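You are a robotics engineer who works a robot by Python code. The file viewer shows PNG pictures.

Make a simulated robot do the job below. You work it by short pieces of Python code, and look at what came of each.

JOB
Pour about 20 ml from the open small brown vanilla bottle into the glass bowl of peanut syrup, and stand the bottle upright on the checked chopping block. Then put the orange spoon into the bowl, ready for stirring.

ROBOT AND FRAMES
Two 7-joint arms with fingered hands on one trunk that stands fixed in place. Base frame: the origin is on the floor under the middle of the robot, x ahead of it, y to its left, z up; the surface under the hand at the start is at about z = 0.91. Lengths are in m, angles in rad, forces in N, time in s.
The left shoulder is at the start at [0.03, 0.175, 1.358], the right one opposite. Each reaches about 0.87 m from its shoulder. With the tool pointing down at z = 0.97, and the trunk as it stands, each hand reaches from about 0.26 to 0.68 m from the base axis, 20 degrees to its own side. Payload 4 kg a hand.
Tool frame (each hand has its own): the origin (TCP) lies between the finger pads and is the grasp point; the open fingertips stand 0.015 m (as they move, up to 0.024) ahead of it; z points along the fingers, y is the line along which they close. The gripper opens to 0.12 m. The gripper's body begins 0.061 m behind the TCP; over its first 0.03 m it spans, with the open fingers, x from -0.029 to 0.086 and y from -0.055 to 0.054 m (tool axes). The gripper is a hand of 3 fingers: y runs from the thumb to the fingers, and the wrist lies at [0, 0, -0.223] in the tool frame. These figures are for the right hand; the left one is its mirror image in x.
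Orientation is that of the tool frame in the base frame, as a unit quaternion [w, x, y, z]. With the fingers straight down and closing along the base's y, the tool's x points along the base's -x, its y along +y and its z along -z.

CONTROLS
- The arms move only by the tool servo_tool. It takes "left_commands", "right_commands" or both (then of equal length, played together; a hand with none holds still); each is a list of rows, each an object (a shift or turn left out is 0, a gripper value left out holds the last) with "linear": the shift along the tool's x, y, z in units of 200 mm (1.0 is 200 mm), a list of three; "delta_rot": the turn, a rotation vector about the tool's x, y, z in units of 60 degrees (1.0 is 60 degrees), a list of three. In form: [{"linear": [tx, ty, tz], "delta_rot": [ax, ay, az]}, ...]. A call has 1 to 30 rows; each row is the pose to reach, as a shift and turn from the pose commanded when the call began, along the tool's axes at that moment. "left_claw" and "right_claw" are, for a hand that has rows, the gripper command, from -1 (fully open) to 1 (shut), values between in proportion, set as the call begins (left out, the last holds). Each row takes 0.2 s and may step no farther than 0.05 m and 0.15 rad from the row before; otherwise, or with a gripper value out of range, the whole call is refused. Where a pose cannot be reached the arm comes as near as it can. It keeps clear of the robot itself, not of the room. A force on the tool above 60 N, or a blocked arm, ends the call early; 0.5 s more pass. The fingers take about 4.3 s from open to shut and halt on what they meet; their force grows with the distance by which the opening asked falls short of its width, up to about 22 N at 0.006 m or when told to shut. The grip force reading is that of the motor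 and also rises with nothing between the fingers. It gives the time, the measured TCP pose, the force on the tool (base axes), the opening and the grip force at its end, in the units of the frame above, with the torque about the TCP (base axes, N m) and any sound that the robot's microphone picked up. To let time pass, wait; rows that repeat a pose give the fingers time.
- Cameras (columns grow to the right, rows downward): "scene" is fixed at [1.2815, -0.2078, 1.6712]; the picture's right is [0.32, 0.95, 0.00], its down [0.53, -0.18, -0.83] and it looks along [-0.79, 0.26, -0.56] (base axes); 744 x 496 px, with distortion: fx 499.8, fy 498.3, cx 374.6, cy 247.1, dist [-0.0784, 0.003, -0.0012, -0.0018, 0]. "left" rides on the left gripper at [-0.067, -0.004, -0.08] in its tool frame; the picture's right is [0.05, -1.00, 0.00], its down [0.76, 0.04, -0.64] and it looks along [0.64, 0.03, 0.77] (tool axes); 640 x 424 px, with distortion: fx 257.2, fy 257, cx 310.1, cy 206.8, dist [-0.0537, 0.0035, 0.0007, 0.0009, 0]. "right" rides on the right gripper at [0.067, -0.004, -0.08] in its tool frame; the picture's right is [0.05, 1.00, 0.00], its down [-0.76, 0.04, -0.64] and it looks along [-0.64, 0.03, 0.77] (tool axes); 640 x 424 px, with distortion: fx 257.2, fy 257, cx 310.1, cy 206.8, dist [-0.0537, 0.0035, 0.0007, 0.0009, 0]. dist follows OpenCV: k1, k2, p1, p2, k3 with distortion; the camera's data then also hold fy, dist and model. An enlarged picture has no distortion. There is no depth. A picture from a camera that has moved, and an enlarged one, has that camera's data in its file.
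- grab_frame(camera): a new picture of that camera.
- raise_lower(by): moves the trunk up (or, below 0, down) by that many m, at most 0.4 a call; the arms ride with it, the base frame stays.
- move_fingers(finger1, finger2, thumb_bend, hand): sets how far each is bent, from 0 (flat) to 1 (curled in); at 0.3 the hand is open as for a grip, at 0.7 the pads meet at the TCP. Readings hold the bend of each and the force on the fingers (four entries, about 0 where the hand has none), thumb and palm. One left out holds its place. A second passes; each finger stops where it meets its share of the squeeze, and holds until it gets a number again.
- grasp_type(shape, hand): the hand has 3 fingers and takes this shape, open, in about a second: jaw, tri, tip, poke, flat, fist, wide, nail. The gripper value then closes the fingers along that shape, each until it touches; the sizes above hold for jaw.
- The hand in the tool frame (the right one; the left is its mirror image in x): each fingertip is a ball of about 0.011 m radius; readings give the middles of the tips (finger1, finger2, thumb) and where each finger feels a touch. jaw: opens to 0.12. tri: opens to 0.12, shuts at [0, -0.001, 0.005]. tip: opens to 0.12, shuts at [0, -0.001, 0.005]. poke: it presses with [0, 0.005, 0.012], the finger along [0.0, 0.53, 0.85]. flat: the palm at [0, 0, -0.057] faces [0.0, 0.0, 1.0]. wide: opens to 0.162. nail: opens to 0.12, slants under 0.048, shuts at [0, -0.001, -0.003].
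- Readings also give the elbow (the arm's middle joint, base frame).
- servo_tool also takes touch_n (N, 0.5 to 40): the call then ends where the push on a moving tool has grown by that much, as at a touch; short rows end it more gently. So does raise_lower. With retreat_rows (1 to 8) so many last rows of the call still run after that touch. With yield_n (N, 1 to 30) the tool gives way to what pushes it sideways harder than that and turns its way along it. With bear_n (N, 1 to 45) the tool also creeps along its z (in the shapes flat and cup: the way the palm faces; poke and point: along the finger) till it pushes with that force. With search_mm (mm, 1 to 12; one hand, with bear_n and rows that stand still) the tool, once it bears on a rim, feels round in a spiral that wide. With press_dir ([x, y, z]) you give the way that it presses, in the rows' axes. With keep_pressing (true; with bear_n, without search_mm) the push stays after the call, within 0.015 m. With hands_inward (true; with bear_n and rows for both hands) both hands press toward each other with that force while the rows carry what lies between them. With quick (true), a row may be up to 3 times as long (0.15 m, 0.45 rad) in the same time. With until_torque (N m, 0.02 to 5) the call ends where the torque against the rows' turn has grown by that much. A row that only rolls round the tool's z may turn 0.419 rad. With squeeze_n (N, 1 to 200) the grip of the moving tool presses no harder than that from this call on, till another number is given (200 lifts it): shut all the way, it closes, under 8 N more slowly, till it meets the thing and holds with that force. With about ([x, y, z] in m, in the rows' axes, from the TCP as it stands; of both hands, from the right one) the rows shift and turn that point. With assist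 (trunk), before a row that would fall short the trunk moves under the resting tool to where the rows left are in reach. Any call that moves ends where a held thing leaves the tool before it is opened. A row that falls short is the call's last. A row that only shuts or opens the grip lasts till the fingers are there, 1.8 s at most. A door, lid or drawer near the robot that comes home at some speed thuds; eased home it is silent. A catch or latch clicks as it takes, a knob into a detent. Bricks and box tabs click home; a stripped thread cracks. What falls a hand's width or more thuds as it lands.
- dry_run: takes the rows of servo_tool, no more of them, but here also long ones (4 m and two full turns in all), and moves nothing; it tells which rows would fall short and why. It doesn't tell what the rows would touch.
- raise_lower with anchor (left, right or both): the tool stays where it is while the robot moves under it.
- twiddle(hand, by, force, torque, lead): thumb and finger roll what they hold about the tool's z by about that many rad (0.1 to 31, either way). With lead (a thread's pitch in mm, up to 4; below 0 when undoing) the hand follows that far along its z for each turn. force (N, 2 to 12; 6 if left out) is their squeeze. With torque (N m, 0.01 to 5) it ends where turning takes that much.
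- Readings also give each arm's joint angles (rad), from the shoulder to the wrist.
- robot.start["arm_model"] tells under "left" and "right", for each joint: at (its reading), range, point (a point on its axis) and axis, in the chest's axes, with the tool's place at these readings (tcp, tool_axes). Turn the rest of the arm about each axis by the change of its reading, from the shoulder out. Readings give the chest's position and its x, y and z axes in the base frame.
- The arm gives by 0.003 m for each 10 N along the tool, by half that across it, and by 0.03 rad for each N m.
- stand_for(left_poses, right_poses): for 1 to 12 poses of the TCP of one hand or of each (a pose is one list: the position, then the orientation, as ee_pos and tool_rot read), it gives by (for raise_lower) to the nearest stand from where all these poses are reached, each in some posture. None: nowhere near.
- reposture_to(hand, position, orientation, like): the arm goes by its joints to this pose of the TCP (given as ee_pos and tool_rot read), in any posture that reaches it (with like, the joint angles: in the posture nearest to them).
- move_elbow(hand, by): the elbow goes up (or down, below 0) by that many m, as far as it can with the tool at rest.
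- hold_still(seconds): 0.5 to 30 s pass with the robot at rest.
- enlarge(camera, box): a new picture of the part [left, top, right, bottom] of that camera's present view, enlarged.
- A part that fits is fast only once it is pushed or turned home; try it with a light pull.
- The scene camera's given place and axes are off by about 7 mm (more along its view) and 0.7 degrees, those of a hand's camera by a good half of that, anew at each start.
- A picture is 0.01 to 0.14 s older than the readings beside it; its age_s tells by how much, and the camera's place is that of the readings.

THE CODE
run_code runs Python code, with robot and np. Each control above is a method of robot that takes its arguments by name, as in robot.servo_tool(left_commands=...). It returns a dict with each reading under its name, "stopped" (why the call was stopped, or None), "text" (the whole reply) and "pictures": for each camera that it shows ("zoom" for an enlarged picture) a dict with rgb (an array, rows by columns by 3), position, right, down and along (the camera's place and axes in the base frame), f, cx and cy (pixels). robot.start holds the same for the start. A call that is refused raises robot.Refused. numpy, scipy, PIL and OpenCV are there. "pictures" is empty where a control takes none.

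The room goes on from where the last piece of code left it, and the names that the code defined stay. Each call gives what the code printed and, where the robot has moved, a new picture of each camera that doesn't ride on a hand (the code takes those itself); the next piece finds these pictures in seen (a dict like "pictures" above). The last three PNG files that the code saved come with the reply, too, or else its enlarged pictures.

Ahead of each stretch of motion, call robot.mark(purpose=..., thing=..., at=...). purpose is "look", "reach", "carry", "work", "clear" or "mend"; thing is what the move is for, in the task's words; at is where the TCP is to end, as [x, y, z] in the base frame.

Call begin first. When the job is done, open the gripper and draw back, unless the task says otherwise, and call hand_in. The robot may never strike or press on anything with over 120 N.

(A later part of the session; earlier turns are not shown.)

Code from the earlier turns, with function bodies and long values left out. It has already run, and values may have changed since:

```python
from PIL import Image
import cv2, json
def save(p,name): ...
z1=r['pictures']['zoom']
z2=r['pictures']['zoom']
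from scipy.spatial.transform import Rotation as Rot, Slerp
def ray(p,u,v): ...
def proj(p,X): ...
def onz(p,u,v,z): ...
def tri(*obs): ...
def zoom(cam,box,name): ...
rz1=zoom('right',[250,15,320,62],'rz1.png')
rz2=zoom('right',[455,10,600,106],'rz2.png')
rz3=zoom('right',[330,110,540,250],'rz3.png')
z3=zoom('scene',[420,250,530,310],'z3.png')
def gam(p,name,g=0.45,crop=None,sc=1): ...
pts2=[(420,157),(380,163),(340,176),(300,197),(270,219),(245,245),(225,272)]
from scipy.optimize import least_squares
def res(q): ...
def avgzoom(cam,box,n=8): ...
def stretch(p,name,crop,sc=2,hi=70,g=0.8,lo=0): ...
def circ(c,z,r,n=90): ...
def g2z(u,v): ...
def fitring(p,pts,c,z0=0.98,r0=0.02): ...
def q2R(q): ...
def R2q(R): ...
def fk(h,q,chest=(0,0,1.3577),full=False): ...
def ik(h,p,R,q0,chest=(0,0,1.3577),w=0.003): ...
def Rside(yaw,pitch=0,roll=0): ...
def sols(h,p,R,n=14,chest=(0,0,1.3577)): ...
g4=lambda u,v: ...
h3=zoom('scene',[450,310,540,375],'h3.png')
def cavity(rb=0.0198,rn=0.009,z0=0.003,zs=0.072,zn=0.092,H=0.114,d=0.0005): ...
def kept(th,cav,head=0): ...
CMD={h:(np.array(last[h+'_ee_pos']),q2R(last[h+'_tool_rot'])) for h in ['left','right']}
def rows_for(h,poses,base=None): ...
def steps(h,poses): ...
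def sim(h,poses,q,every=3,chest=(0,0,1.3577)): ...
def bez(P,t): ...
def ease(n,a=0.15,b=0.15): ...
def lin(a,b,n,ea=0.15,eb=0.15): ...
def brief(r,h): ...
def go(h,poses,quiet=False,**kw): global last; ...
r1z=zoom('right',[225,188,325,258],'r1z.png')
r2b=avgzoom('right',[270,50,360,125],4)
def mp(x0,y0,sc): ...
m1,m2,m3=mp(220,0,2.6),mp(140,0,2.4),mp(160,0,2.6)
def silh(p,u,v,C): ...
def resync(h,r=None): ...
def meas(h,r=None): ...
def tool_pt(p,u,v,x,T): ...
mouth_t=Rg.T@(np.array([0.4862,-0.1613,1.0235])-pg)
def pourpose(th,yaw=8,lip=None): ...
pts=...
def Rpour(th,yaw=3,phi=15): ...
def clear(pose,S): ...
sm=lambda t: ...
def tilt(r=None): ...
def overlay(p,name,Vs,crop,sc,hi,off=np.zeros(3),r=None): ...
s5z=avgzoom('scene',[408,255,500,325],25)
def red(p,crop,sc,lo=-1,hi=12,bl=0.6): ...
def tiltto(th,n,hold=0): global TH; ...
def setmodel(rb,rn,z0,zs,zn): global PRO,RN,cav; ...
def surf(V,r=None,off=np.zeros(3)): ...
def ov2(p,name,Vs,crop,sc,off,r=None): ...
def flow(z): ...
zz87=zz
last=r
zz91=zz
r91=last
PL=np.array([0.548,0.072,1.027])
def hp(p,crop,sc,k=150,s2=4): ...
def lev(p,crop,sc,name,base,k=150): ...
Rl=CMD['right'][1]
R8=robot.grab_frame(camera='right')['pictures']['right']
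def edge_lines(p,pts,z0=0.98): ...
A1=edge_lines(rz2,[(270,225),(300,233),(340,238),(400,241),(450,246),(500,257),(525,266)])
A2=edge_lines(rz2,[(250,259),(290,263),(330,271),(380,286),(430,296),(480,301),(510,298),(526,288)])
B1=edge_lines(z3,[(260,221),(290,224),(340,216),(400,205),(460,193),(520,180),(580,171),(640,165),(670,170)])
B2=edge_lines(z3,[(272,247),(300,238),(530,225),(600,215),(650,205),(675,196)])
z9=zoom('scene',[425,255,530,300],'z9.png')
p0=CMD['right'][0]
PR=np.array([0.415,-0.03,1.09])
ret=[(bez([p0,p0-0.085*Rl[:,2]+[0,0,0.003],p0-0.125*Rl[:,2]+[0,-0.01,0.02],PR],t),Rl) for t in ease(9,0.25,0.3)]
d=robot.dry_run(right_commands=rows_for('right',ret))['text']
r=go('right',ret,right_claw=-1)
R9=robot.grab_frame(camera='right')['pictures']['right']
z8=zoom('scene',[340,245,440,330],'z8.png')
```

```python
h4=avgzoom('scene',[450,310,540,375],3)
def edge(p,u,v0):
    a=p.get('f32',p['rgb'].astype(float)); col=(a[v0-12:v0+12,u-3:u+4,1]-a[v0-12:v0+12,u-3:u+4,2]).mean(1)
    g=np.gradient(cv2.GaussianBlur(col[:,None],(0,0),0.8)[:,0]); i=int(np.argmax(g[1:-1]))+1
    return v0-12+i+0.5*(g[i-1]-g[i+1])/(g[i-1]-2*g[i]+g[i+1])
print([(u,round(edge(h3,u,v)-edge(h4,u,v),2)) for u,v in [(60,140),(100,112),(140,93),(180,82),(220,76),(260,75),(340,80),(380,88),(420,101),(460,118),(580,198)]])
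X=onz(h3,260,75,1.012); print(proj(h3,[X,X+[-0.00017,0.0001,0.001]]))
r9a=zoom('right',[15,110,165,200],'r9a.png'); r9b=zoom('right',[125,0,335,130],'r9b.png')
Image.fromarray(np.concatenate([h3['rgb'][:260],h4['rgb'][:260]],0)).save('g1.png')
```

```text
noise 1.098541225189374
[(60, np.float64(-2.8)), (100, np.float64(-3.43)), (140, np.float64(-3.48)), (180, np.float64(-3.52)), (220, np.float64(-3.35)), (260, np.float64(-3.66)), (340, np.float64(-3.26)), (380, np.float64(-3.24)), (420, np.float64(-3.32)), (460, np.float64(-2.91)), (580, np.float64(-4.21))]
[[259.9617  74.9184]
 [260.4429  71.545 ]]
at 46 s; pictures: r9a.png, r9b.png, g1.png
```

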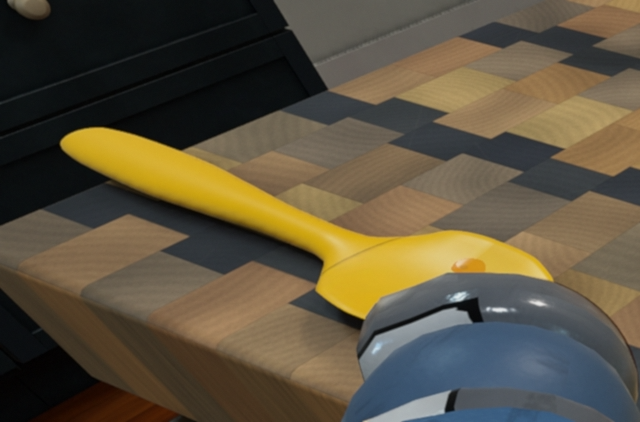

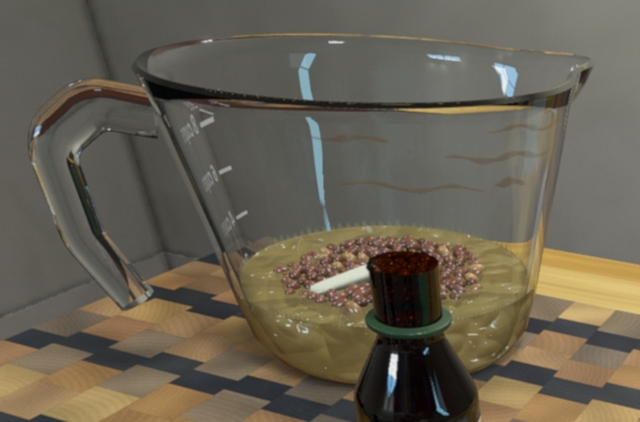

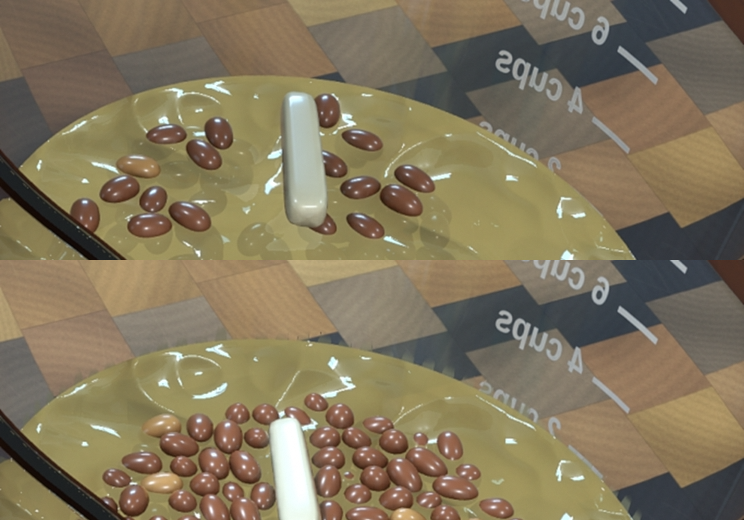

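```python
zn=avgzoom('scene',[408,255,500,325],3)
Xs=np.array([onz(h3,u,v,1.012) for u,v in [(140,93),(180,82),(220,76),(260,75),(340,80),(380,88)]])
uv=proj(zn,Xs).round().astype(int); print(uv)
for nm,p in [('before',s5z),('87',zz87),('91',zz91),('now',zn)]:
    print(nm,[round(float(edge(p,u,v)-v),2) for u,v in uv])
Image.fromarray(cv2.resize(np.concatenate([p['rgb'][430:500,440:744] for p in (s5z,zz87,zz91,zn)],0),None,fx=3,fy=3)).save('g1.png')
z10=zoom('scene',[370,290,520,410],'z10.png')
r9c=zoom('right',[180,70,380,200],'r9c.png')
```

```text
noise 1.0996380463264546
[[448 479]
 [486 468]
 [524 463]
 [562 462]
 [638 466]
 [676 474]]
before [-1.48, -0.01, -0.41, -0.7, 1.75, 1.92]
87 [3.04, 4.58, 4.16, 3.83, 6.27, 6.15]
91 [1.83, 3.36, 2.92, 2.67, 4.94, 4.96]
now [1.77, 3.37, 2.84, 2.69, 4.87, 4.83]
at 46 s; pictures: g1.png, z10.png, r9c.png
```

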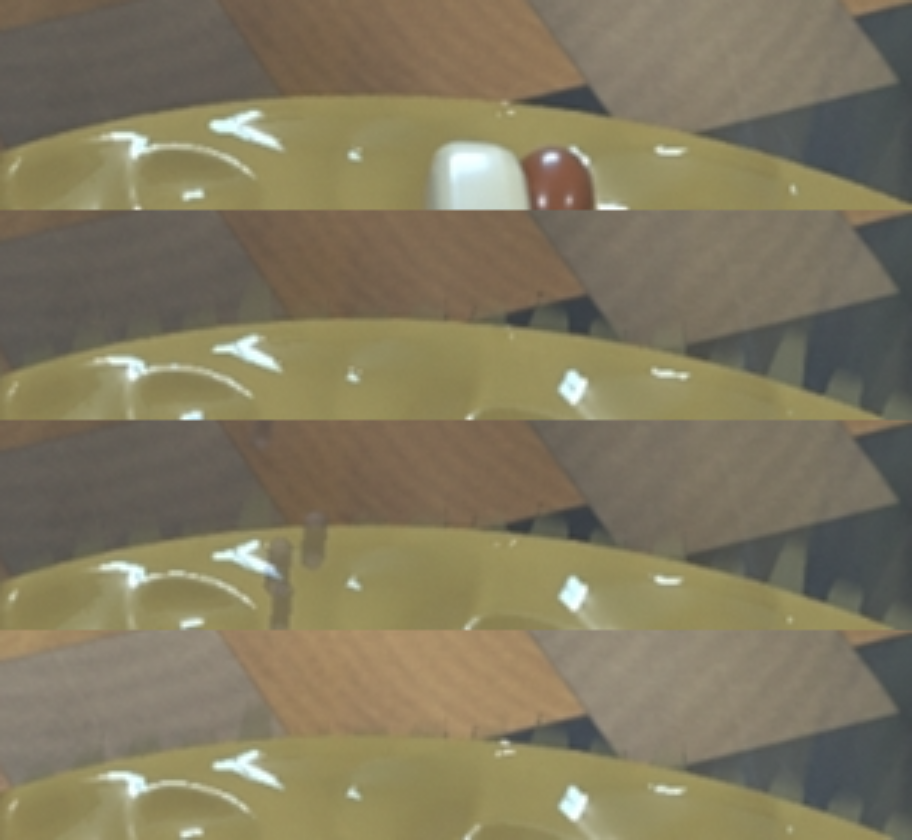

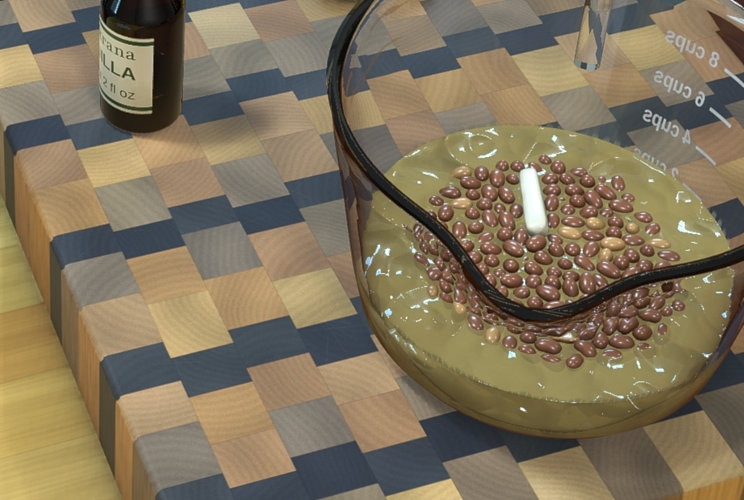

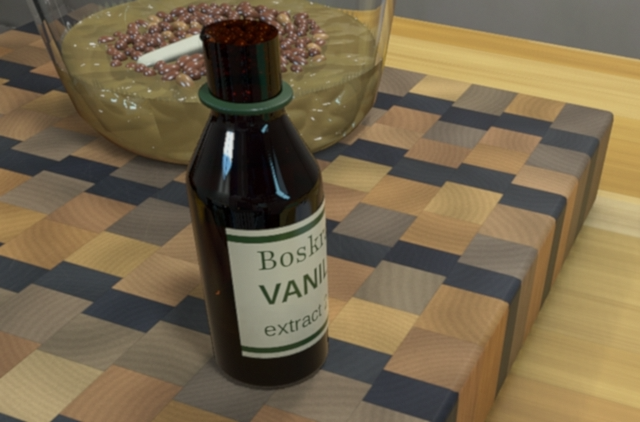

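```python
print('tip',tri((r9a,61,143),(rz2,531,276)),tri((r9a,61,143),(z9,680,195)))
print('neck',tri((r9a,352,247),(rz2,250,237)))
C1=edge_lines(r9a,[(340,227),(290,204),(240,178),(190,155),(140,138),(100,128)]); C2=edge_lines(r9a,[(310,253),(260,232),(210,215),(160,197),(110,178),(75,160)])
print(C1,C2)
for y in (0.32,0.34,0.36,0.38,0.40):
    f=lambda E,k=1:np.interp(y,E[:,0],E[:,k])
    n1=A1[0,2:]; n3=np.array([f(C1,2)+f(C2,2),f(C1,3)+f(C2,3)])/2
    c=np.linalg.solve([n1,n3],[(f(A1)+f(A2))/2,(f(C1)+f(C2))/2])+[0.497,0.98]
    print(y,c,np.sqrt(np.abs(np.linalg.solve([n1**2,n3**2],[(f(A1)-f(A2))**2,(f(C1)-f(C2))**2]))))
rp=[(137,65),(160,49),(210,39),(290,34),(380,36),(460,43),(150,81),(200,93),(280,102),(370,105),(460,103),(530,97)]
def res(q):
    out=[]
    cc=circ(q[:2],q[2],q[3],2000)
    for p,P in ((r9b,rp),(rz3,pts2),(z1,pts)):
        for u,v in P:
            o,d=ray(p,u,v); X=cc-o; out.append(np.linalg.norm(X-np.outer(X@d,d),axis=1).min()*(0.4 if p is z1 else 1))
    return out
o=least_squares(res,[0.736,0.194,1.103,0.1007],diff_step=1e-4); print(o.x,np.abs(o.fun).max())
for q in [(165,135),(205,225),(232,290),(250,330),(275,357),(555,190),(535,290),(520,335),(497,362)]: print(q,silh(r9b,*q,o.x[:2]))
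print('bowl handle',tri((r9b,75,82),(z9,557,203)))
```

```text
tip (array([0.5005, 0.4311, 0.9664]), [0.0016, 0.0016]) (array([0.4957, 0.4225, 0.9714]), [0.001, 0.001])
neck (array([0.4915, 0.2742, 0.9718]), [0.0007, 0.0007])
[[ 0.2789 -0.0048  0.7764  0.6303]
 [ 0.3019 -0.0027  0.7705  0.6374]
 [ 0.3261  0.0005  0.7619  0.6477]
 [ 0.3506  0.0029  0.7554  0.6553]
 [ 0.3749  0.0034  0.7541  0.6567]
 [ 0.3943  0.0025  0.7564  0.6541]] [[ 0.2854 -0.0157  0.8045  0.594 ]
 [ 0.3084 -0.0143  0.801   0.5987]
 [ 0.3312 -0.0141  0.8006  0.5992]
 [ 0.3551 -0.0136  0.7993  0.6009]
 [ 0.38   -0.0128  0.7972  0.6037]
 [ 0.399  -0.0107  0.7917  0.6109]]
0.32 [0.4979 0.9672] [0.0148 0.0126]
0.34 [0.4996 0.9671] [0.0186 0.0102]
0.36 [0.5011 0.9667] [0.0205 0.0073]
0.38 [0.5028 0.9651] [0.0202 0.0044]
0.4 [0.5043 0.9646] [0.0176 0.0051]
Traceback (most recent call last):
  File "code38", line 19, in <module>
    o=least_squares(res,[0.736,0.194,1.103,0.1007],diff_step=1e-4); print(o.x,np.abs(o.fun).max())
  File "code38", line 16, in res
    for u,v in P:
        ^^^
ValueError: too many values to unpack (expected 2)
at 46 s; pictures: none, as the robot has not moved
```

```python
rimS=[(198,205),(205,170),(225,140),(260,118),(300,107),(345,105),(430,124),(480,150),(520,185),(540,220),(544,250),(535,282),(510,308),(205,235),(225,265)]
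def isS(p): return abs(p['position'][0]-1.2815)<1e-3
def corr(p,c):
    A=np.stack([p['right'],p['down'],p['along']],1); A2_=A@Rot.from_rotvec(c[3:]).as_matrix()
    q={k:v for k,v in p.items()}; q['position']=np.array(p['position'])+A@c[:3]; q['right'],q['down'],q['along']=A2_.T; return q
p91,R91=meas('right',r91)
F=[([(r1z,284,121),(r2b,*m2(440,184)),(rz1,270,254),(z2,344,133)],None),
   ([(r9a,61,143),(rz2,531,276),(z9,680,195)],None),
   ([(r9a,468,266),(rz2,164,254)],None),
   ([(r9b,404,260),(z8,373,167)],[0.549,0.0705,1.0828]),
   ([(zz91,80+996/2,130+140/2)],p91+R91@mouth_t),
   ([(z1,341,240),(rz3,383,153)],None),
   ([(z9,108,279),(rz2,152,220)],None)]
X0=[tri(*o)[0] if k is None else np.array(k) for o,k in F]
def res(q):
    cs,cr=q[:6],q[6:12]; b=q[12:16]; X=q[16:].reshape(-1,3); cc=lambda p:corr(p,cs if isS(p) else cr)
    out=list(cs/[.004,.004,.007,.008,.008,.008])+list(cr/[.002,.002,.003,.004,.004,.004])
    for (obs,k),x in zip(F,X):
        for p,u,v in obs:
            o,d=ray(cc(p),u,v); out+=list(np.cross(x-o,d)/0.0008)
        if k is not None: out+=list((x-k)/0.0015)
    for p,P in ((r9b,rp),(rz3,pts2),(z1,rimS)):
        pc=cc(p)
        for u,v in P:
            o,d=ray(pc,u,v); Y=circ(b[:2],b[2],b[3],720)-o; Y=Y-np.outer(Y@d,d); i=min(int(np.argmin((Y*Y).sum(1))),718)
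            t=Y[i+1]-Y[i]; out.append(np.cross(Y[i],t/np.linalg.norm(t))@d/0.0015)
    return out
o=least_squares(res,np.r_[np.zeros(12),0.736,0.194,1.103,0.1007,np.ravel(X0)],x_scale=0.001,loss='soft_l1')
CS,CR=o.x[:6],o.x[6:12]; print(CS,CR,'\nbowl',o.x[12:16]); print(o.x[16:].reshape(-1,3),o.cost); BW=o.x[12:16]
A1=edge_lines(corr(rz2,CR),[(270,225),(300,233),(340,238),(400,241),(450,246),(500,257),(525,266)])
A2=edge_lines(corr(rz2,CR),[(250,259),(290,263),(330,271),(380,286),(430,296),(480,301),(510,298),(526,288)])
C1=edge_lines(corr(r9a,CR),[(340,227),(290,204),(240,178),(190,155),(140,138),(100,128)]); C2=edge_lines(corr(r9a,CR),[(310,253),(260,232),(210,215),(160,197),(110,178),(75,160)])
for y in (0.32,0.34,0.36,0.38,0.39):
    f=lambda E,k=1:np.interp(y,E[:,0],E[:,k])
    n1=A1[0,2:]; n3=np.array([f(C1,2)+f(C2,2),f(C1,3)+f(C2,3)])/2
    c=np.linalg.solve([n1,n3],[(f(A1)+f(A2))/2,(f(C1)+f(C2))/2])+[0.497,0.98]
    print(y,c,np.sqrt(np.abs(np.linalg.solve([n1**2,n3**2],[(f(A1)-f(A2))**2,(f(C1)-f(C2))**2]))))
for q in [(165,135),(205,225),(232,290),(250,330),(275,357),(555,190),(535,290),(520,335),(497,362)]: print(q,silh(corr(r9b,CR),*q,BW[:2]))
print('bowl handle',tri((corr(r9b,CR),75,82),(corr(z9,CS),557,203)), 'head',tri((corr(z1,CS),178,122),(corr(rz2,CR),103,222)),'edge',onz(corr(rz2,CR),480,252,0.969))
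```

```text
[-0.0005 -0.0017  0.0017 -0.0028  0.002   0.0022] [ 0.0004 -0.0013  0.0002  0.002   0.0006 -0.0011] 
bowl [0.7363 0.1951 1.1015 0.101 ]
[[ 0.487  -0.1598  1.0243]
 [ 0.498   0.4235  0.9712]
 [ 0.4987  0.2334  0.9737]
 [ 0.5508  0.0708  1.0837]
 [ 0.7361  0.1615  1.1748]
 [ 0.6776  0.2214  1.0176]
 [ 0.4846  0.2182  0.977 ]] 7.432724406809183
0.32 [0.4946 0.974 ] [0.0149 0.0125]
0.34 [0.4963 0.9739] [0.0187 0.0101]
0.36 [0.4977 0.9734] [0.0205 0.0074]
0.38 [0.4995 0.9718] [0.0201 0.0051]
0.39 [0.5002 0.9715] [0.0193 0.0064]
(165, 135) (np.float64(1.075), np.float64(0.0973))
(205, 225) (np.float64(1.0355), np.float64(0.0904))
(232, 290) (np.float64(1.0026), np.float64(0.0855))
(250, 330) (np.float64(0.9799), np.float64(0.0815))
(275, 357) (np.float64(0.9622), np.float64(0.0714))
(555, 190) (np.float64(1.0523), np.float64(0.0965))
(535, 290) (np.float64(0.999), np.float64(0.0869))
(520, 335) (np.float64(0.9711), np.float64(0.0781))
(497, 362) (np.float64(0.9524), np.float64(0.0636))
bowl handle (array([0.6344, 0.2729, 1.099 ]), [0.0012, 0.0012]) head (array([0.4859, 0.1913, 0.9831]), [0.0, 0.0]) edge [0.4899 0.3926 0.969 ]
at 46 s; pictures: none, as the robot has not moved
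```

```python
BOWL=BW[:2].copy(); RIM=circ(BOWL,1.102,0.101,360)
def Rsp(az,inc=0,roll=0):
    a,i=np.radians([az,inc]); x=np.array([np.cos(a)*np.cos(i),np.sin(a)*np.cos(i),np.sin(i)]); y=np.array([np.sin(a),-np.cos(a),0])
    return np.stack([x,y,np.cross(x,y)],1)@Rot.from_rotvec([-np.radians(roll),0,0]).as_matrix()
Rs_=Rsp(85.5); SG=np.array([0.4983,0.369,0.98]); SP=np.array([0.4983,0.369,1.025])
CMD['left']=meas('left'); p0,R0l=CMD['left']; N=18
rv=Rot.from_matrix(Rs_@R0l.T).as_rotvec()
reach=[(bez([p0,[0.47,0.36,1.33],[0.4983,0.369,1.17],SP],t),Rot.from_rotvec(rv*t).as_matrix()@R0l) for t in ease(N,0.2,0.3)]
print(steps('left',reach)); q=sim('left',reach+[(SG,Rs_)],last['left_joint angles'],4)
for az,roll in [(85,25),(75,22),(65,20),(100,25)]:
    R=Rsp(az,47,roll); tip=np.r_[BOWL-0.045*np.array([np.cos(np.radians(az)),np.sin(np.radians(az))]),0.977]; P=tip+0.178*R[:,0]
    W=[(SG,Rs_),(SG+[0.02,0,0.16],Rs_),(P+[0,0.01,0.09],Rsp(az,30,roll)),(P,R)]
    print(az,roll,P,R[:,2]); qq=q
    for a,b in zip(W,W[1:]): qq=sim('left',lin(a,b,8),qq,8)
    print(robot.dry_run(left_commands=rows_for('left',reach+W))['text'].split('\n')[0])
```

```text
(np.float64(0.03292620920658888), 0.12198659577320003)
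3 [0.414 0.334 1.374] [ 0. -0. -1.] [ 0.17  0.15 -0.    1.69 -0.36  1.26  1.23] 0.0 [0.11 0.3  1.66]
7 [0.467 0.357 1.261] [ 0. -0. -1.] [ 0.31  0.41  0.03  1.64 -0.41  1.03  0.74] 0.0 [0.19 0.32 1.61]
11 [0.493 0.367 1.133] [ 0. -0. -1.] [ 0.43  0.69  0.09  1.58 -0.54  0.81  0.32] 0.0 [0.25 0.35 1.54]
15 [0.498 0.369 1.037] [ 0. -0. -1.] [ 0.51  0.91  0.11  1.51 -0.67  0.69  0.04] 0.0 [0.28 0.36 1.48]
18 [0.498 0.369 0.98 ] [ 0.  0. -1.] [ 0.52  1.04  0.09  1.43 -0.7   0.62  0.01] 0.0 [0.3  0.36 1.44]
85 25 [0.743  0.2712 1.1072] [ 0.4788  0.6235 -0.6181]
7 [0.518 0.369 1.14 ] [ 0.  0. -1.] [ 0.48  0.75  0.2   1.46 -0.6   0.91 -0.06] 0.0 [0.26 0.35 1.53]
7 [0.743 0.281 1.197] [ 0.46  0.41 -0.78] [-0.01  1.13 -0.05  0.87 -1.02  0.82  0.31] 0.0 [0.35 0.21 1.46]
7 [0.743 0.271 1.107] [ 0.48  0.62 -0.62] [-0.11  1.41 -0.29  0.79 -1.25  0.81  0.61] 0.0 [0.36 0.16 1.39]
every row is in reach
75 22 [0.7561 0.2689 1.1072] [ 0.5373  0.558  -0.6323]
7 [0.518 0.369 1.14 ] [ 0.  0. -1.] [ 0.48  0.75  0.2   1.46 -0.6   0.91 -0.06] 0.0 [0.26 0.35 1.53]
7 [0.756 0.279 1.197] [ 0.48  0.35 -0.8 ] [ 0.04  1.16  0.03  0.77 -0.99  0.82  0.07] 0.0 [0.35 0.22 1.45]
7 [0.756 0.269 1.107] [ 0.54  0.56 -0.63] [-0.09  1.39 -0.27  0.8  -1.27  0.71  0.5 ] 0.0 [0.36 0.17 1.39]
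every row is in reach
65 20 [0.7686 0.2643 1.1072] [ 0.6004  0.4783 -0.6409]
7 [0.518 0.369 1.14 ] [ 0.  0. -1.] [ 0.48  0.75  0.2   1.46 -0.6   0.91 -0.06] 0.0 [0.26 0.35 1.53]
7 [0.769 0.274 1.197] [ 0.51  0.28 -0.81] [ 0.08  1.19  0.12  0.69 -0.95  0.81 -0.18] 0.0 [0.35 0.23 1.43]
7 [0.769 0.264 1.107] [ 0.6   0.48 -0.64] [-0.07  1.36 -0.27  0.83 -1.3   0.6   0.4 ] 0.0 [0.36 0.17 1.4 ]
every row is in reach
100 25 [0.723  0.2703 1.1072] [ 0.3011  0.7261 -0.6181]
7 [0.518 0.369 1.14 ] [ 0.  0. -1.] [ 0.48  0.75  0.2   1.46 -0.6   0.91 -0.06] 0.0 [0.26 0.35 1.53]
7 [0.723 0.28  1.197] [ 0.34  0.52 -0.78] [-0.07  1.18 -0.11  0.79 -0.99  1.    0.52] 0.0 [0.35 0.19 1.45]
7 [0.723 0.27  1.107] [ 0.3   0.73 -0.62] [-0.09  1.56 -0.25  0.45 -1.11  1.12  0.56] 0.0 [0.36 0.14 1.33]
every row is in reach
at 46 s; pictures: scene
```

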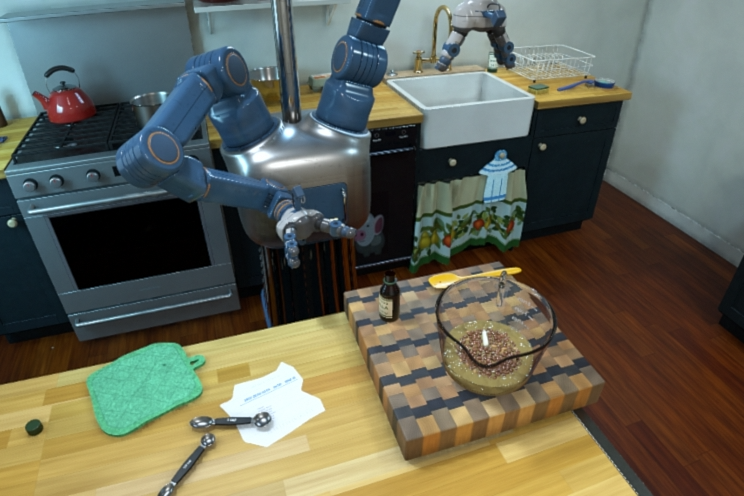

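```python
robot.mark(purpose='reach',thing='orange spoon',at=[0.498,0.369,0.978])
r=robot.grasp_type(shape='nail',hand='left'); last=r; brief(r,'left')
r=go('left',reach,left_claw=0.4)
L1=robot.grab_frame(camera='left')['pictures']['left']; save(L1,'L1.png')
z11=zoom('scene',[440,200,550,300],'z11.png')
r10=zoom('right',[0,50,150,190],'r10.png')
print(proj(L1,[[0.4983,0.369,0.976],[0.4963,0.34,0.976],[0.502,0.42,0.976]]))
```

```text
t 47.1 stopped None
  ee_pos [0.371, 0.3138, 1.4259]
  tool_rot [0.001, -0.001, 1.0, 0.0]
  force [-0.3, -0.3, -0.7]
  wrist_torque [-0.01, 0.0, 0.0]
  opening 0.12
  grasp_force 0.0
  bend [0.3, 0.3, 0.3]
  finger forces [0.0, 0.0, 0.0, 0.0, 0.0, 0.1]
  fingertips [[-0.0152, 0.0716, 0.0046], [0.0148, 0.071, 0.0054], [0.0003, -0.0715, 0.0031]]
  joint angles [0.113, -0.01, 0.021, 1.737, -0.354, 1.393, 1.538]
  chest [0.0007, 0.0005, 1.358]
t 51.6 stopped None
  ee_pos [0.4972, 0.3704, 1.0252]
  tool_rot [-0.003, 0.736, 0.677, -0.002]
  force [0.5, -0.4, 0.4]
  wrist_torque [-0.05, 0.0, -0.02]
  opening 0.0356
  grasp_force 0.1
  bend [0.63, 0.63, 0.51]
  finger forces [0.1, 0.0, 0.0, 0.0, 0.1, 0.0]
  fingertips [[-0.0149, 0.028, -0.0029], [0.0155, 0.0283, -0.0028], [-0.0004, -0.03, -0.005]]
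  joint angles [0.503, 0.929, 0.096, 1.492, -0.658, 0.679, -0.021]
  chest [0.0009, 0.0006, 1.3581]
  err 0.0018 0.0087
[[308.6187 149.2895]
 [304.321   95.0449]
 [313.7715 217.6446]]
at 52 s; pictures: scene, L1.png, z11.png, r10.png
```

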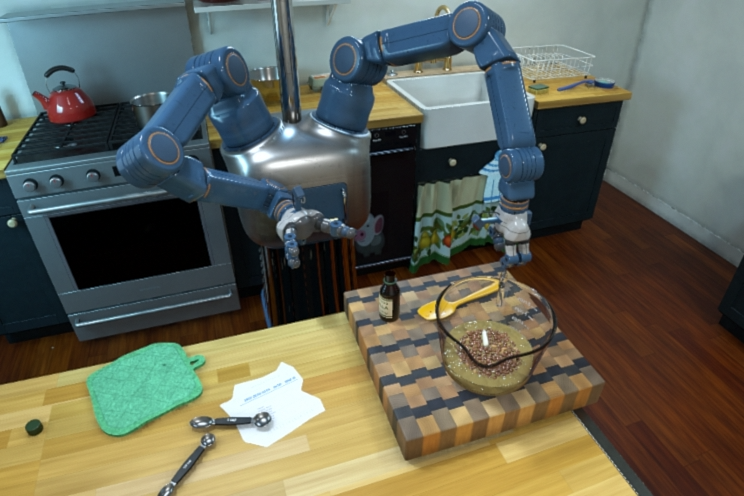

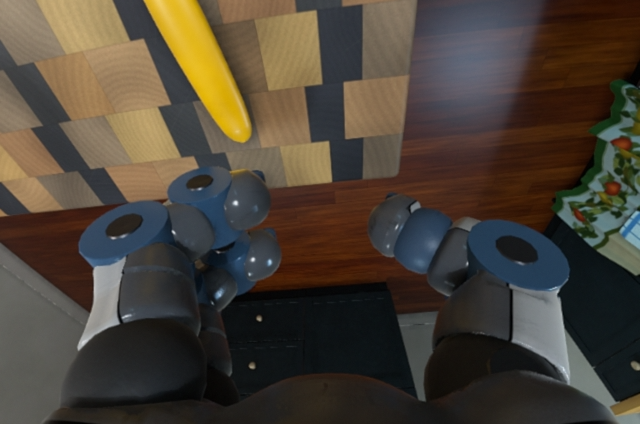

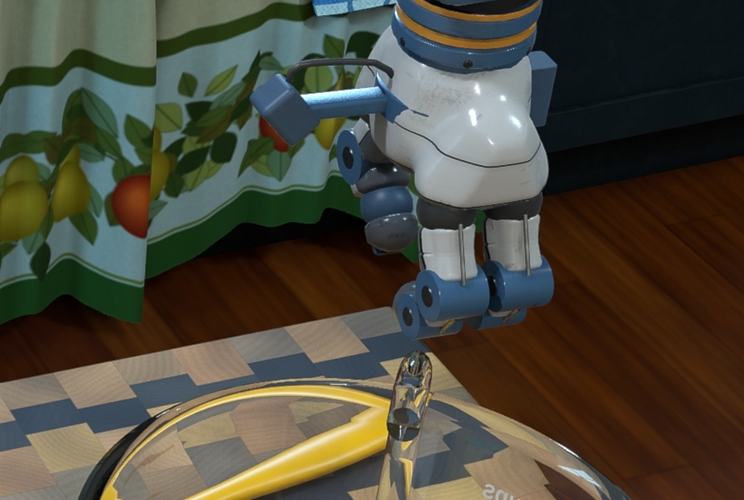

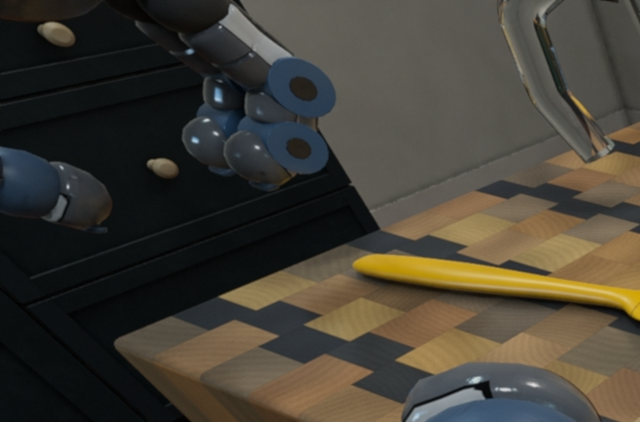

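```python
z12=zoom('scene',[405,262,515,332],'z12.png')
r11=zoom('right',[70,90,290,200],'r11.png')
l1z=zoom('left',[110,0,330,160],'l1z.png')
s2=robot.grab_frame(camera='scene')['pictures']['scene']
print(onz(L1,243,142,0.976),onz(L1,170,0,0.977))
```

```text
[0.5328 0.3595 0.976 ] [0.5436 0.2946 0.977 ]
at 52 s; pictures: z12.png, r11.png, l1z.png
```

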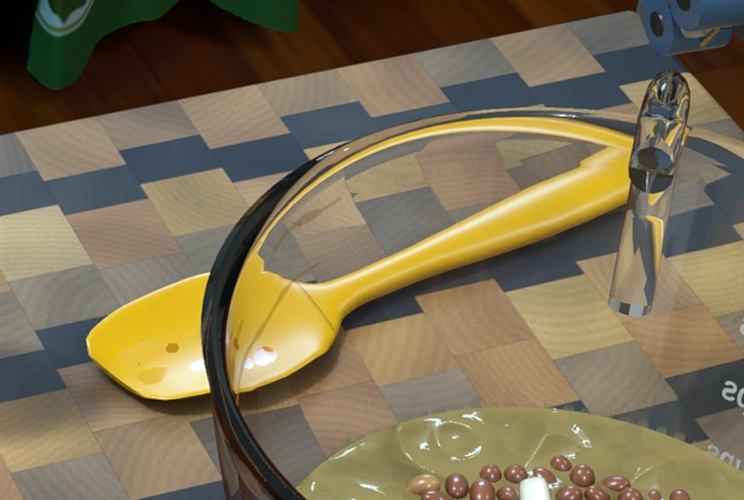

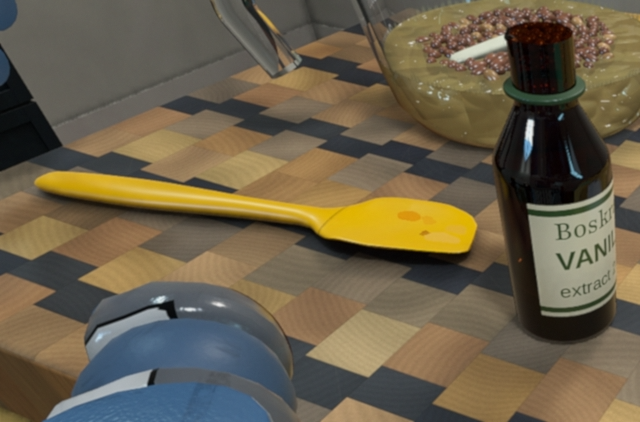

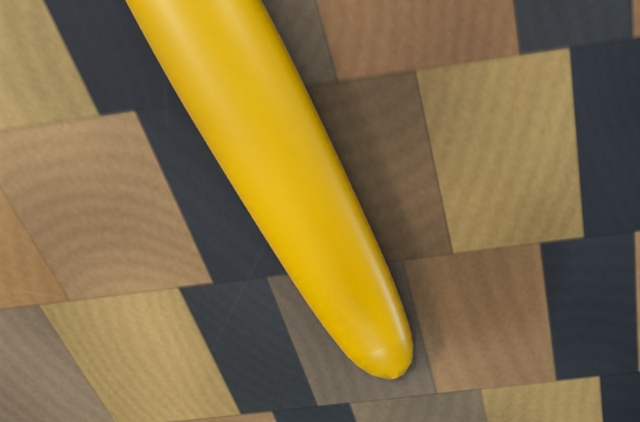

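```python
cz,cr_=corr(z12,CS),corr(r11,CR)
T=tri((cr_,34,182),(l1z,393,379)); print('end',T)
print('spot',tri((cz,172,348),(cr_,425,233)),'spot2',tri((cz,152,376),(cr_,440,213)))
print('head tip',onz(cr_,476,238,0.982),onz(cz,100,372,0.982),'neck',tri((cz,320,300),(cr_,330,217)))
E1=np.array([onz(l1z,u,v,0.9755) for u,v in [(127,0),(175,90),(230,185),(285,272),(335,342)]]); E2=np.array([onz(l1z,u,v,0.9755) for u,v in [(262,0),(305,85),(350,180),(390,265),(411,325)]])
for y in (0.30,0.31,0.32,0.33,0.34):
    a,b=np.interp(y,E1[:,1],E1[:,0]),np.interp(y,E2[:,1],E2[:,0]); print(y,(a+b)/2,a-b)
# bowl handle outline, in its vertical plane
hd=np.array([0.6344,0.2729])-BOWL; hd/=np.linalg.norm(hd); n=np.array([-hd[1],hd[0],0])
HB=[]
for u,v in [(135,87),(75,80),(40,110),(28,150),(50,220),(90,275),(125,308)]:
    o,d=ray(corr(r9b,CR),u,v); HB.append(o+d*((np.r_[BOWL,0]-o)@n)/(d@n))
HB=np.array(HB); print(HB)
```

```text
end (array([0.535 , 0.3627, 0.9692]), [0.0, 0.0])
spot (array([0.5705, 0.1555, 0.9758]), [0.0008, 0.0008]) spot2 (array([0.5802, 0.1477, 0.9797]), [0.0043, 0.0043])
head tip [0.5687 0.1247 0.982 ] [0.5792 0.1276 0.982 ] neck (array([0.5654, 0.208 , 0.9747]), [0.0026, 0.0026])
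0.3 0.5432349030029069 0.02122235888701174
0.31 0.5414830563980977 0.021722646177043337
0.32 0.5397008456680394 0.021720402128242333
0.33 0.5377008074535975 0.021221231963129084
0.34 0.535720593619404 0.01983006543766308
[[0.6529 0.2588 1.0956]
 [0.6351 0.2724 1.0986]
 [0.6217 0.2826 1.0889]
 [0.6137 0.2887 1.0751]
 [0.612  0.29   1.0482]
 [0.6179 0.2855 1.0235]
 [0.6255 0.2797 1.0064]]
at 52 s; pictures: none, as the robot has not moved
```

```python
p,R=meas('left'); print(proj(L1,[p+R@np.array(t) for t in last['left_fingertips']]))
Rs_=Rsp(100.3); SG=np.array([0.5395,0.3225,0.978]); SP=SG+[0,0,0.019]
robot.mark(purpose='reach',thing='orange spoon',at=SG.tolist())
p0,R0l=CMD['left']; rv=Rot.from_matrix(Rs_@R0l.T).as_rotvec()
poses=[(bez([p0,SP+[-0.004,0.004,0.025],SP+[0,0,0.012],SP],t),Rot.from_rotvec(rv*min(1,t*1.25)).as_matrix()@R0l) for t in ease(7,0.3,0.3)]
print(steps('left',poses))
r=go('left',poses)
L2=robot.grab_frame(camera='left')['pictures']['left']; save(L2,'L2.png')
z11=zoom('scene',[410,215,540,325],'z11.png')
r10=zoom('right',[20,30,200,190],'r10.png')
print(proj(L2,[[0.5432,0.30,0.9755],[0.5392,0.3225,0.9755],[0.5328,0.3595,0.9755]]))
```

```text
[[233.8122 186.402 ]
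 [249.9486 242.3972]
 [389.5561 213.4091]]
(np.float64(0.019744487811422528), 0.065831108194155)
t 53.3 stopped None
  ee_pos [0.5373, 0.3223, 0.9981]
  tool_rot [-0.001, 0.642, 0.766, -0.003]
  force [-0.6, 0.4, -0.8]
  wrist_torque [0.0, 0.0, 0.05]
  opening 0.0356
  grasp_force 0.1
  bend [0.63, 0.63, 0.51]
  finger forces [0.0, 0.0, 0.0, 0.1, 0.0, 0.0]
  fingertips [[-0.0149, 0.028, -0.0029], [0.0155, 0.0283, -0.0028], [-0.0004, -0.03, -0.005]]
  joint angles [0.375, 1.073, 0.035, 1.34, -0.579, 0.689, 0.262]
  chest [0.001, 0.0006, 1.3581]
  err 0.0025 0.0075
[[301.7847 131.6997]
 [305.4772 177.7601]
 [309.6759 233.6469]]
at 53 s; pictures: scene, L2.png, z11.png, r10.png
```

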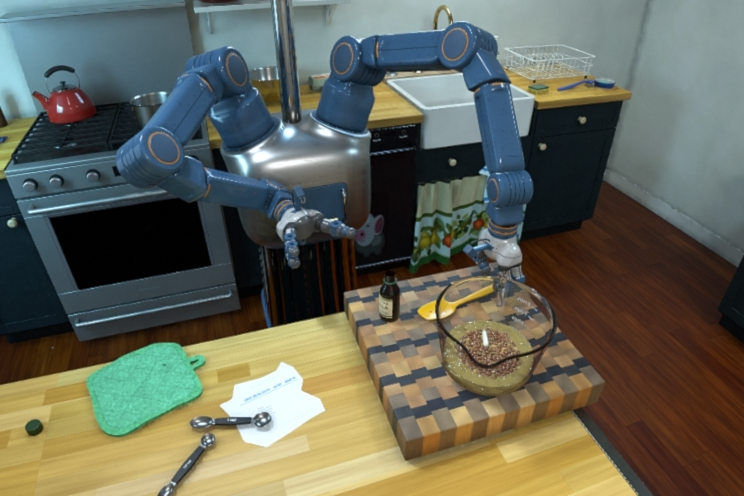

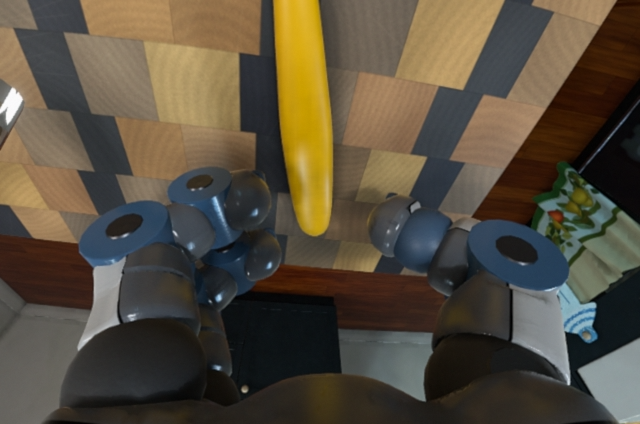

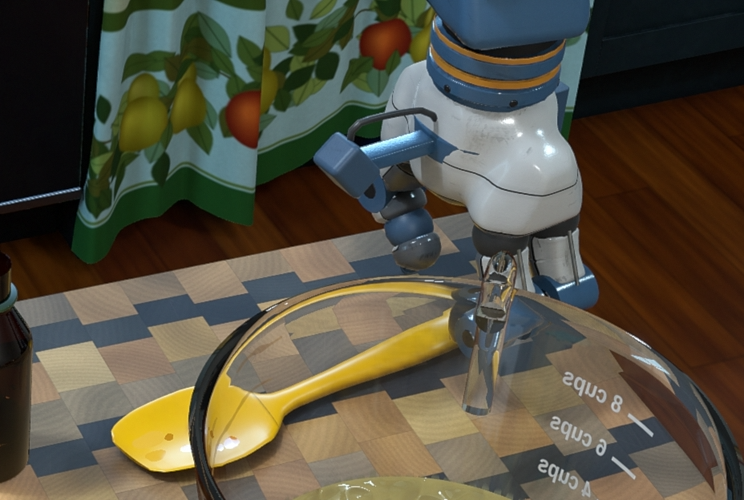

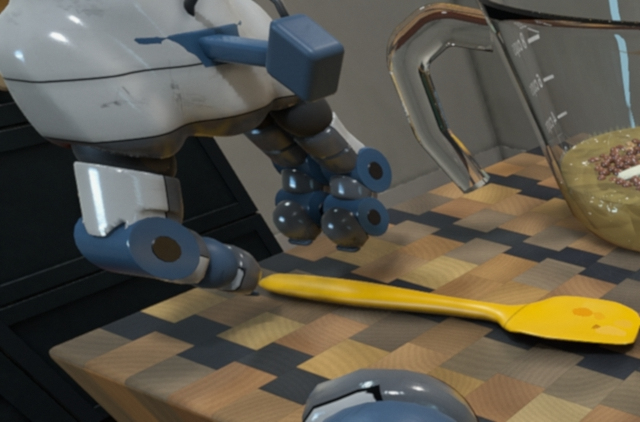

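```python
p,R=meas('left'); tips=np.array([p+R@np.array(t) for t in last['left_fingertips']]); obs=np.array([(247,200),(260,254),(394,225)])
o=least_squares(lambda c:np.r_[c/[.002,.002,.003,.004,.004,.004],((proj(corr(L2,c),tips)-obs)/2.5).ravel()],np.zeros(6),x_scale=0.001); CL=o.x; print(CL,o.fun[6:])
for cam in (L2,corr(L2,CL)):
    print([(R.T@(onz(cam,u,v,0.9745)-p)).round(4) for u,v in [(304,100),(308,170),(314,236)]])
print(tri((corr(L2,CL),314,236),(corr(r10,CR),259,284)),tri((corr(l1z,CL),393,379),(corr(r11,CR),34,182)))
print(proj(corr(r10,CR),tips))
```

```text
[-0.004  -0.0045 -0.0038  0.002  -0.0017  0.0004] [-1.0291 -0.2493 -0.5324 -0.8477  0.5512 -0.1081]
[array([-0.0354,  0.0003,  0.0237]), array([-0.0036,  0.0006,  0.0236]), array([ 0.0406, -0.0001,  0.0235])]
[array([-0.0418,  0.0041,  0.0237]), array([-0.01  ,  0.0045,  0.0236]), array([0.0341, 0.0038, 0.0235])]
(array([0.5343, 0.3617, 0.9692]), [0.0001, 0.0001]) (array([0.5345, 0.3552, 0.9727]), [0.0027, 0.0027])
[[345.9469 225.6614]
 [298.255  218.9028]
 [230.6156 264.9734]]
at 53 s; pictures: none, as the robot has not moved
```

```python
SG=np.array([0.5428,0.3215,0.978]); p0=CMD['left'][0]
poses=[(np.r_[p0[:2]+(SG[:2]-p0[:2])*k,z],Rs_) for k,z in [(0.7,0.993),(1,0.988),(1,0.984),(1,0.981),(1,0.979),(1,0.977),(1,0.975),(1,0.973)]]
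r=go('left',poses,touch_n=3)
L3=robot.grab_frame(camera='left')['pictures']['left']; save(L3,'L3.png')
r10=zoom('right',[50,90,170,175],'r10.png')
```

```text
t 55.3 stopped stopped in row 7 (left hand): the force on the tool changed by as much as was asked; the commanded pose now lies on the row's line, as far along as the tool got
  ee_pos [0.5393, 0.3225, 0.9796]
  tool_rot [-0.001, 0.642, 0.766, -0.002]
  force [-0.1, -0.8, 0.9]
  wrist_torque [0.01, 0.01, 0.04]
  opening 0.0357
  grasp_force 0.0
  bend [0.63, 0.63, 0.51]
  finger forces [0.1, 0.1, 0.1, 0.0, 1.0, 0.0]
  fingertips [[-0.0149, 0.028, -0.0029], [0.0155, 0.0283, -0.0028], [-0.0004, -0.03, -0.005]]
  joint angles [0.379, 1.127, 0.031, 1.293, -0.579, 0.682, 0.257]
  chest [0.0007, 0.0004, 1.3581]
  err 0.0075 0.0061
at 55 s; pictures: scene, L3.png, r10.png
```

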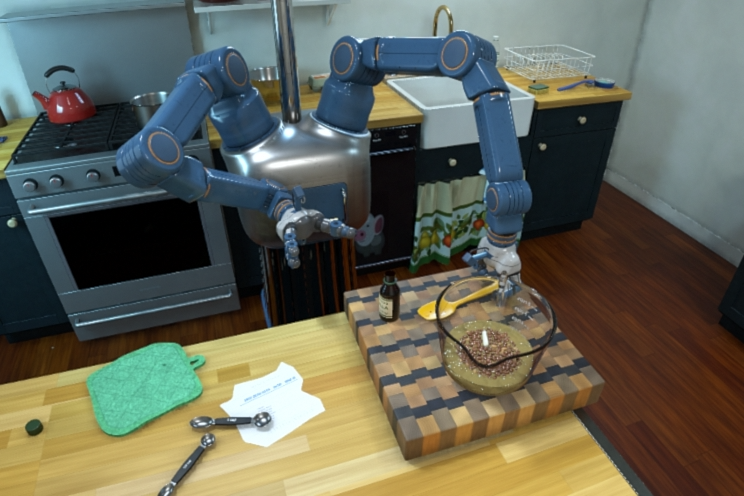

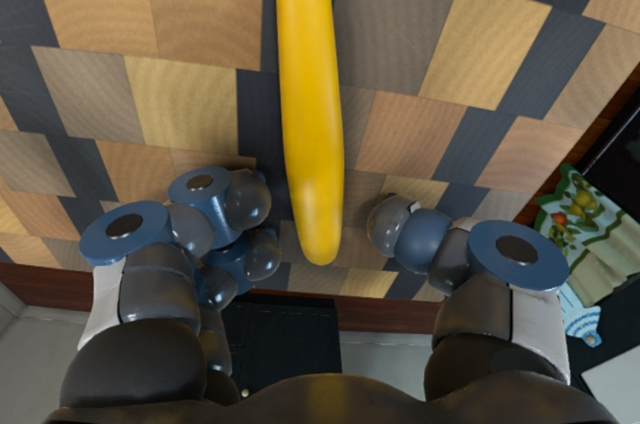

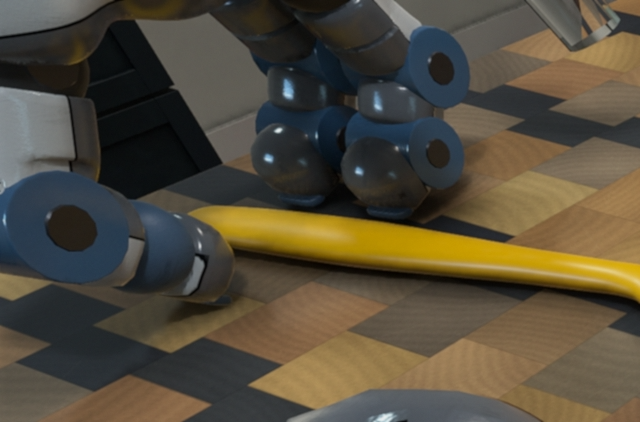

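```python
still={'linear':[0,0,0],'delta_rot':[0,0,0]}
r=robot.servo_tool(left_commands=[still]*3,left_claw=1,squeeze_n=8,bear_n=3); last=r; brief(r,'left')
CMD['left']=(np.array(r['left_ee_pos']),Rs_)
L4=robot.grab_frame(camera='left')['pictures']['left']; save(L4,'L4.png')
r10=zoom('right',[50,90,230,195],'r10.png')
l4z=zoom('left',[230,140,420,280],'l4z.png')
```

```text
t 57.2 stopped None
  ee_pos [0.5398, 0.3227, 0.98]
  tool_rot [0.0, 0.642, 0.766, -0.002]
  force [0.7, 0.2, 4.2]
  wrist_torque [-0.01, -0.04, 0.02]
  opening 0.0085
  grasp_force 5.4
  bend [0.76, 0.77, 0.62]
  finger forces [5.5, 3.6, 0.1, 0.0, 4.2, 0.0]
  fingertips [[-0.016, 0.017, -0.003], [0.0148, 0.0148, -0.0027], [-0.0002, -0.0158, -0.005]]
  joint angles [0.379, 1.126, 0.031, 1.293, -0.579, 0.681, 0.255]
  chest [0.0007, 0.0004, 1.3581]
at 57 s; pictures: scene, L4.png, r10.png, l4z.png
```

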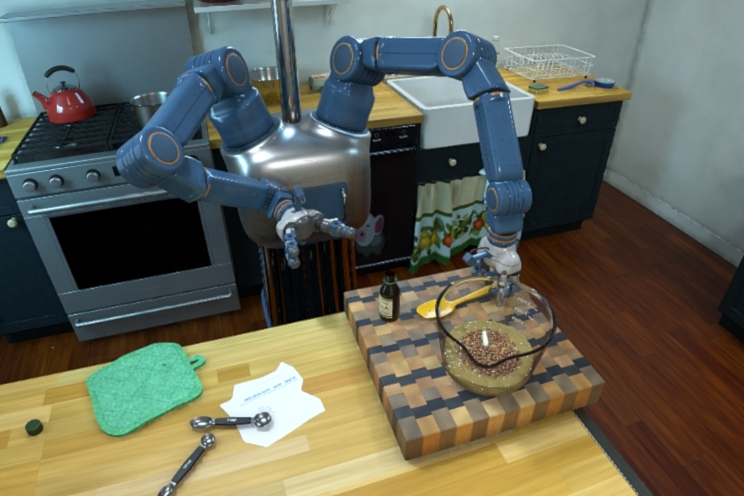

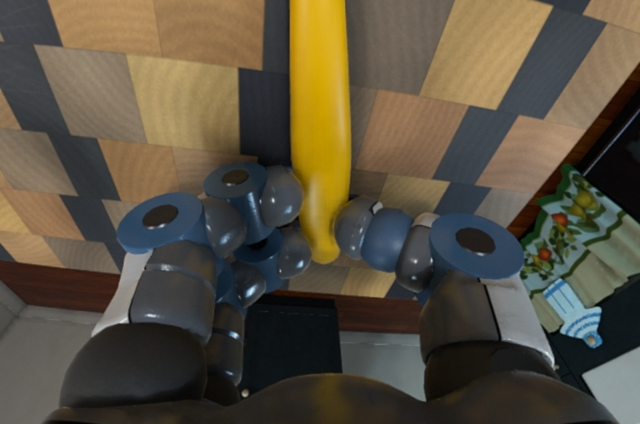

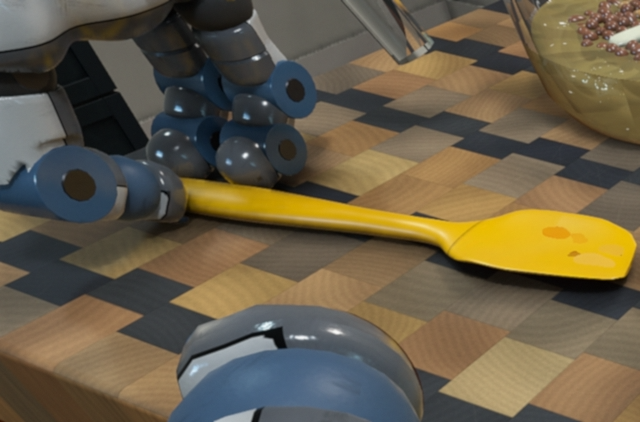

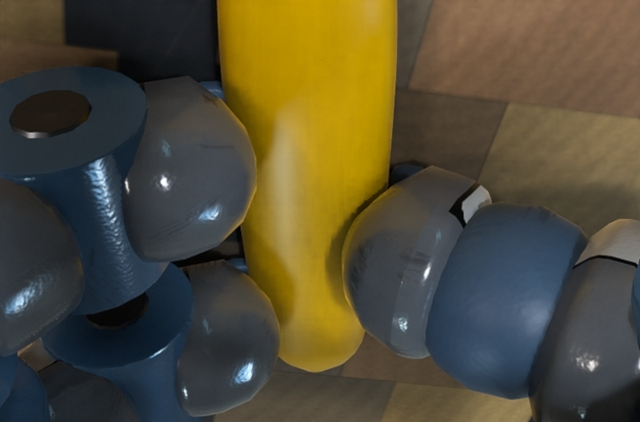

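```python
robot.mark(purpose='carry',thing='orange spoon',at=[0.75,0.29,1.12])
p0=CMD['left'][0]; PG2=p0.copy()
r=go('left',[(p0+[-0.002*k/6,0.002*k/6,z],Rs_) for k,z in enumerate([0.004,0.011,0.019,0.027,0.035,0.043])])
L5=robot.grab_frame(camera='left')['pictures']['left']; save(L5,'L5.png')
r12=zoom('right',[50,50,230,185],'r12.png')
z13=zoom('scene',[405,240,535,330],'z13.png')
```

```text
t 58.9 stopped None
  ee_pos [0.5403, 0.3237, 1.0218]
  tool_rot [-0.001, 0.642, 0.766, -0.002]
  force [-0.6, -0.1, 0.0]
  wrist_torque [0.04, -0.02, -0.02]
  opening 0.0068
  grasp_force 7.7
  bend [0.76, 0.78, 0.63]
  finger forces [4.5, 3.0, 0.0, 0.0, 6.7, 0.1]
  fingertips [[-0.0158, 0.0147, -0.0032], [0.0144, 0.0145, -0.0039], [0.0002, -0.015, -0.0051]]
  joint angles [0.363, 1.023, 0.038, 1.36, -0.564, 0.721, 0.251]
  chest [0.0009, 0.0005, 1.3581]
  err 0.0026 0.0061
at 59 s; pictures: scene, L5.png, r12.png, z13.png
```

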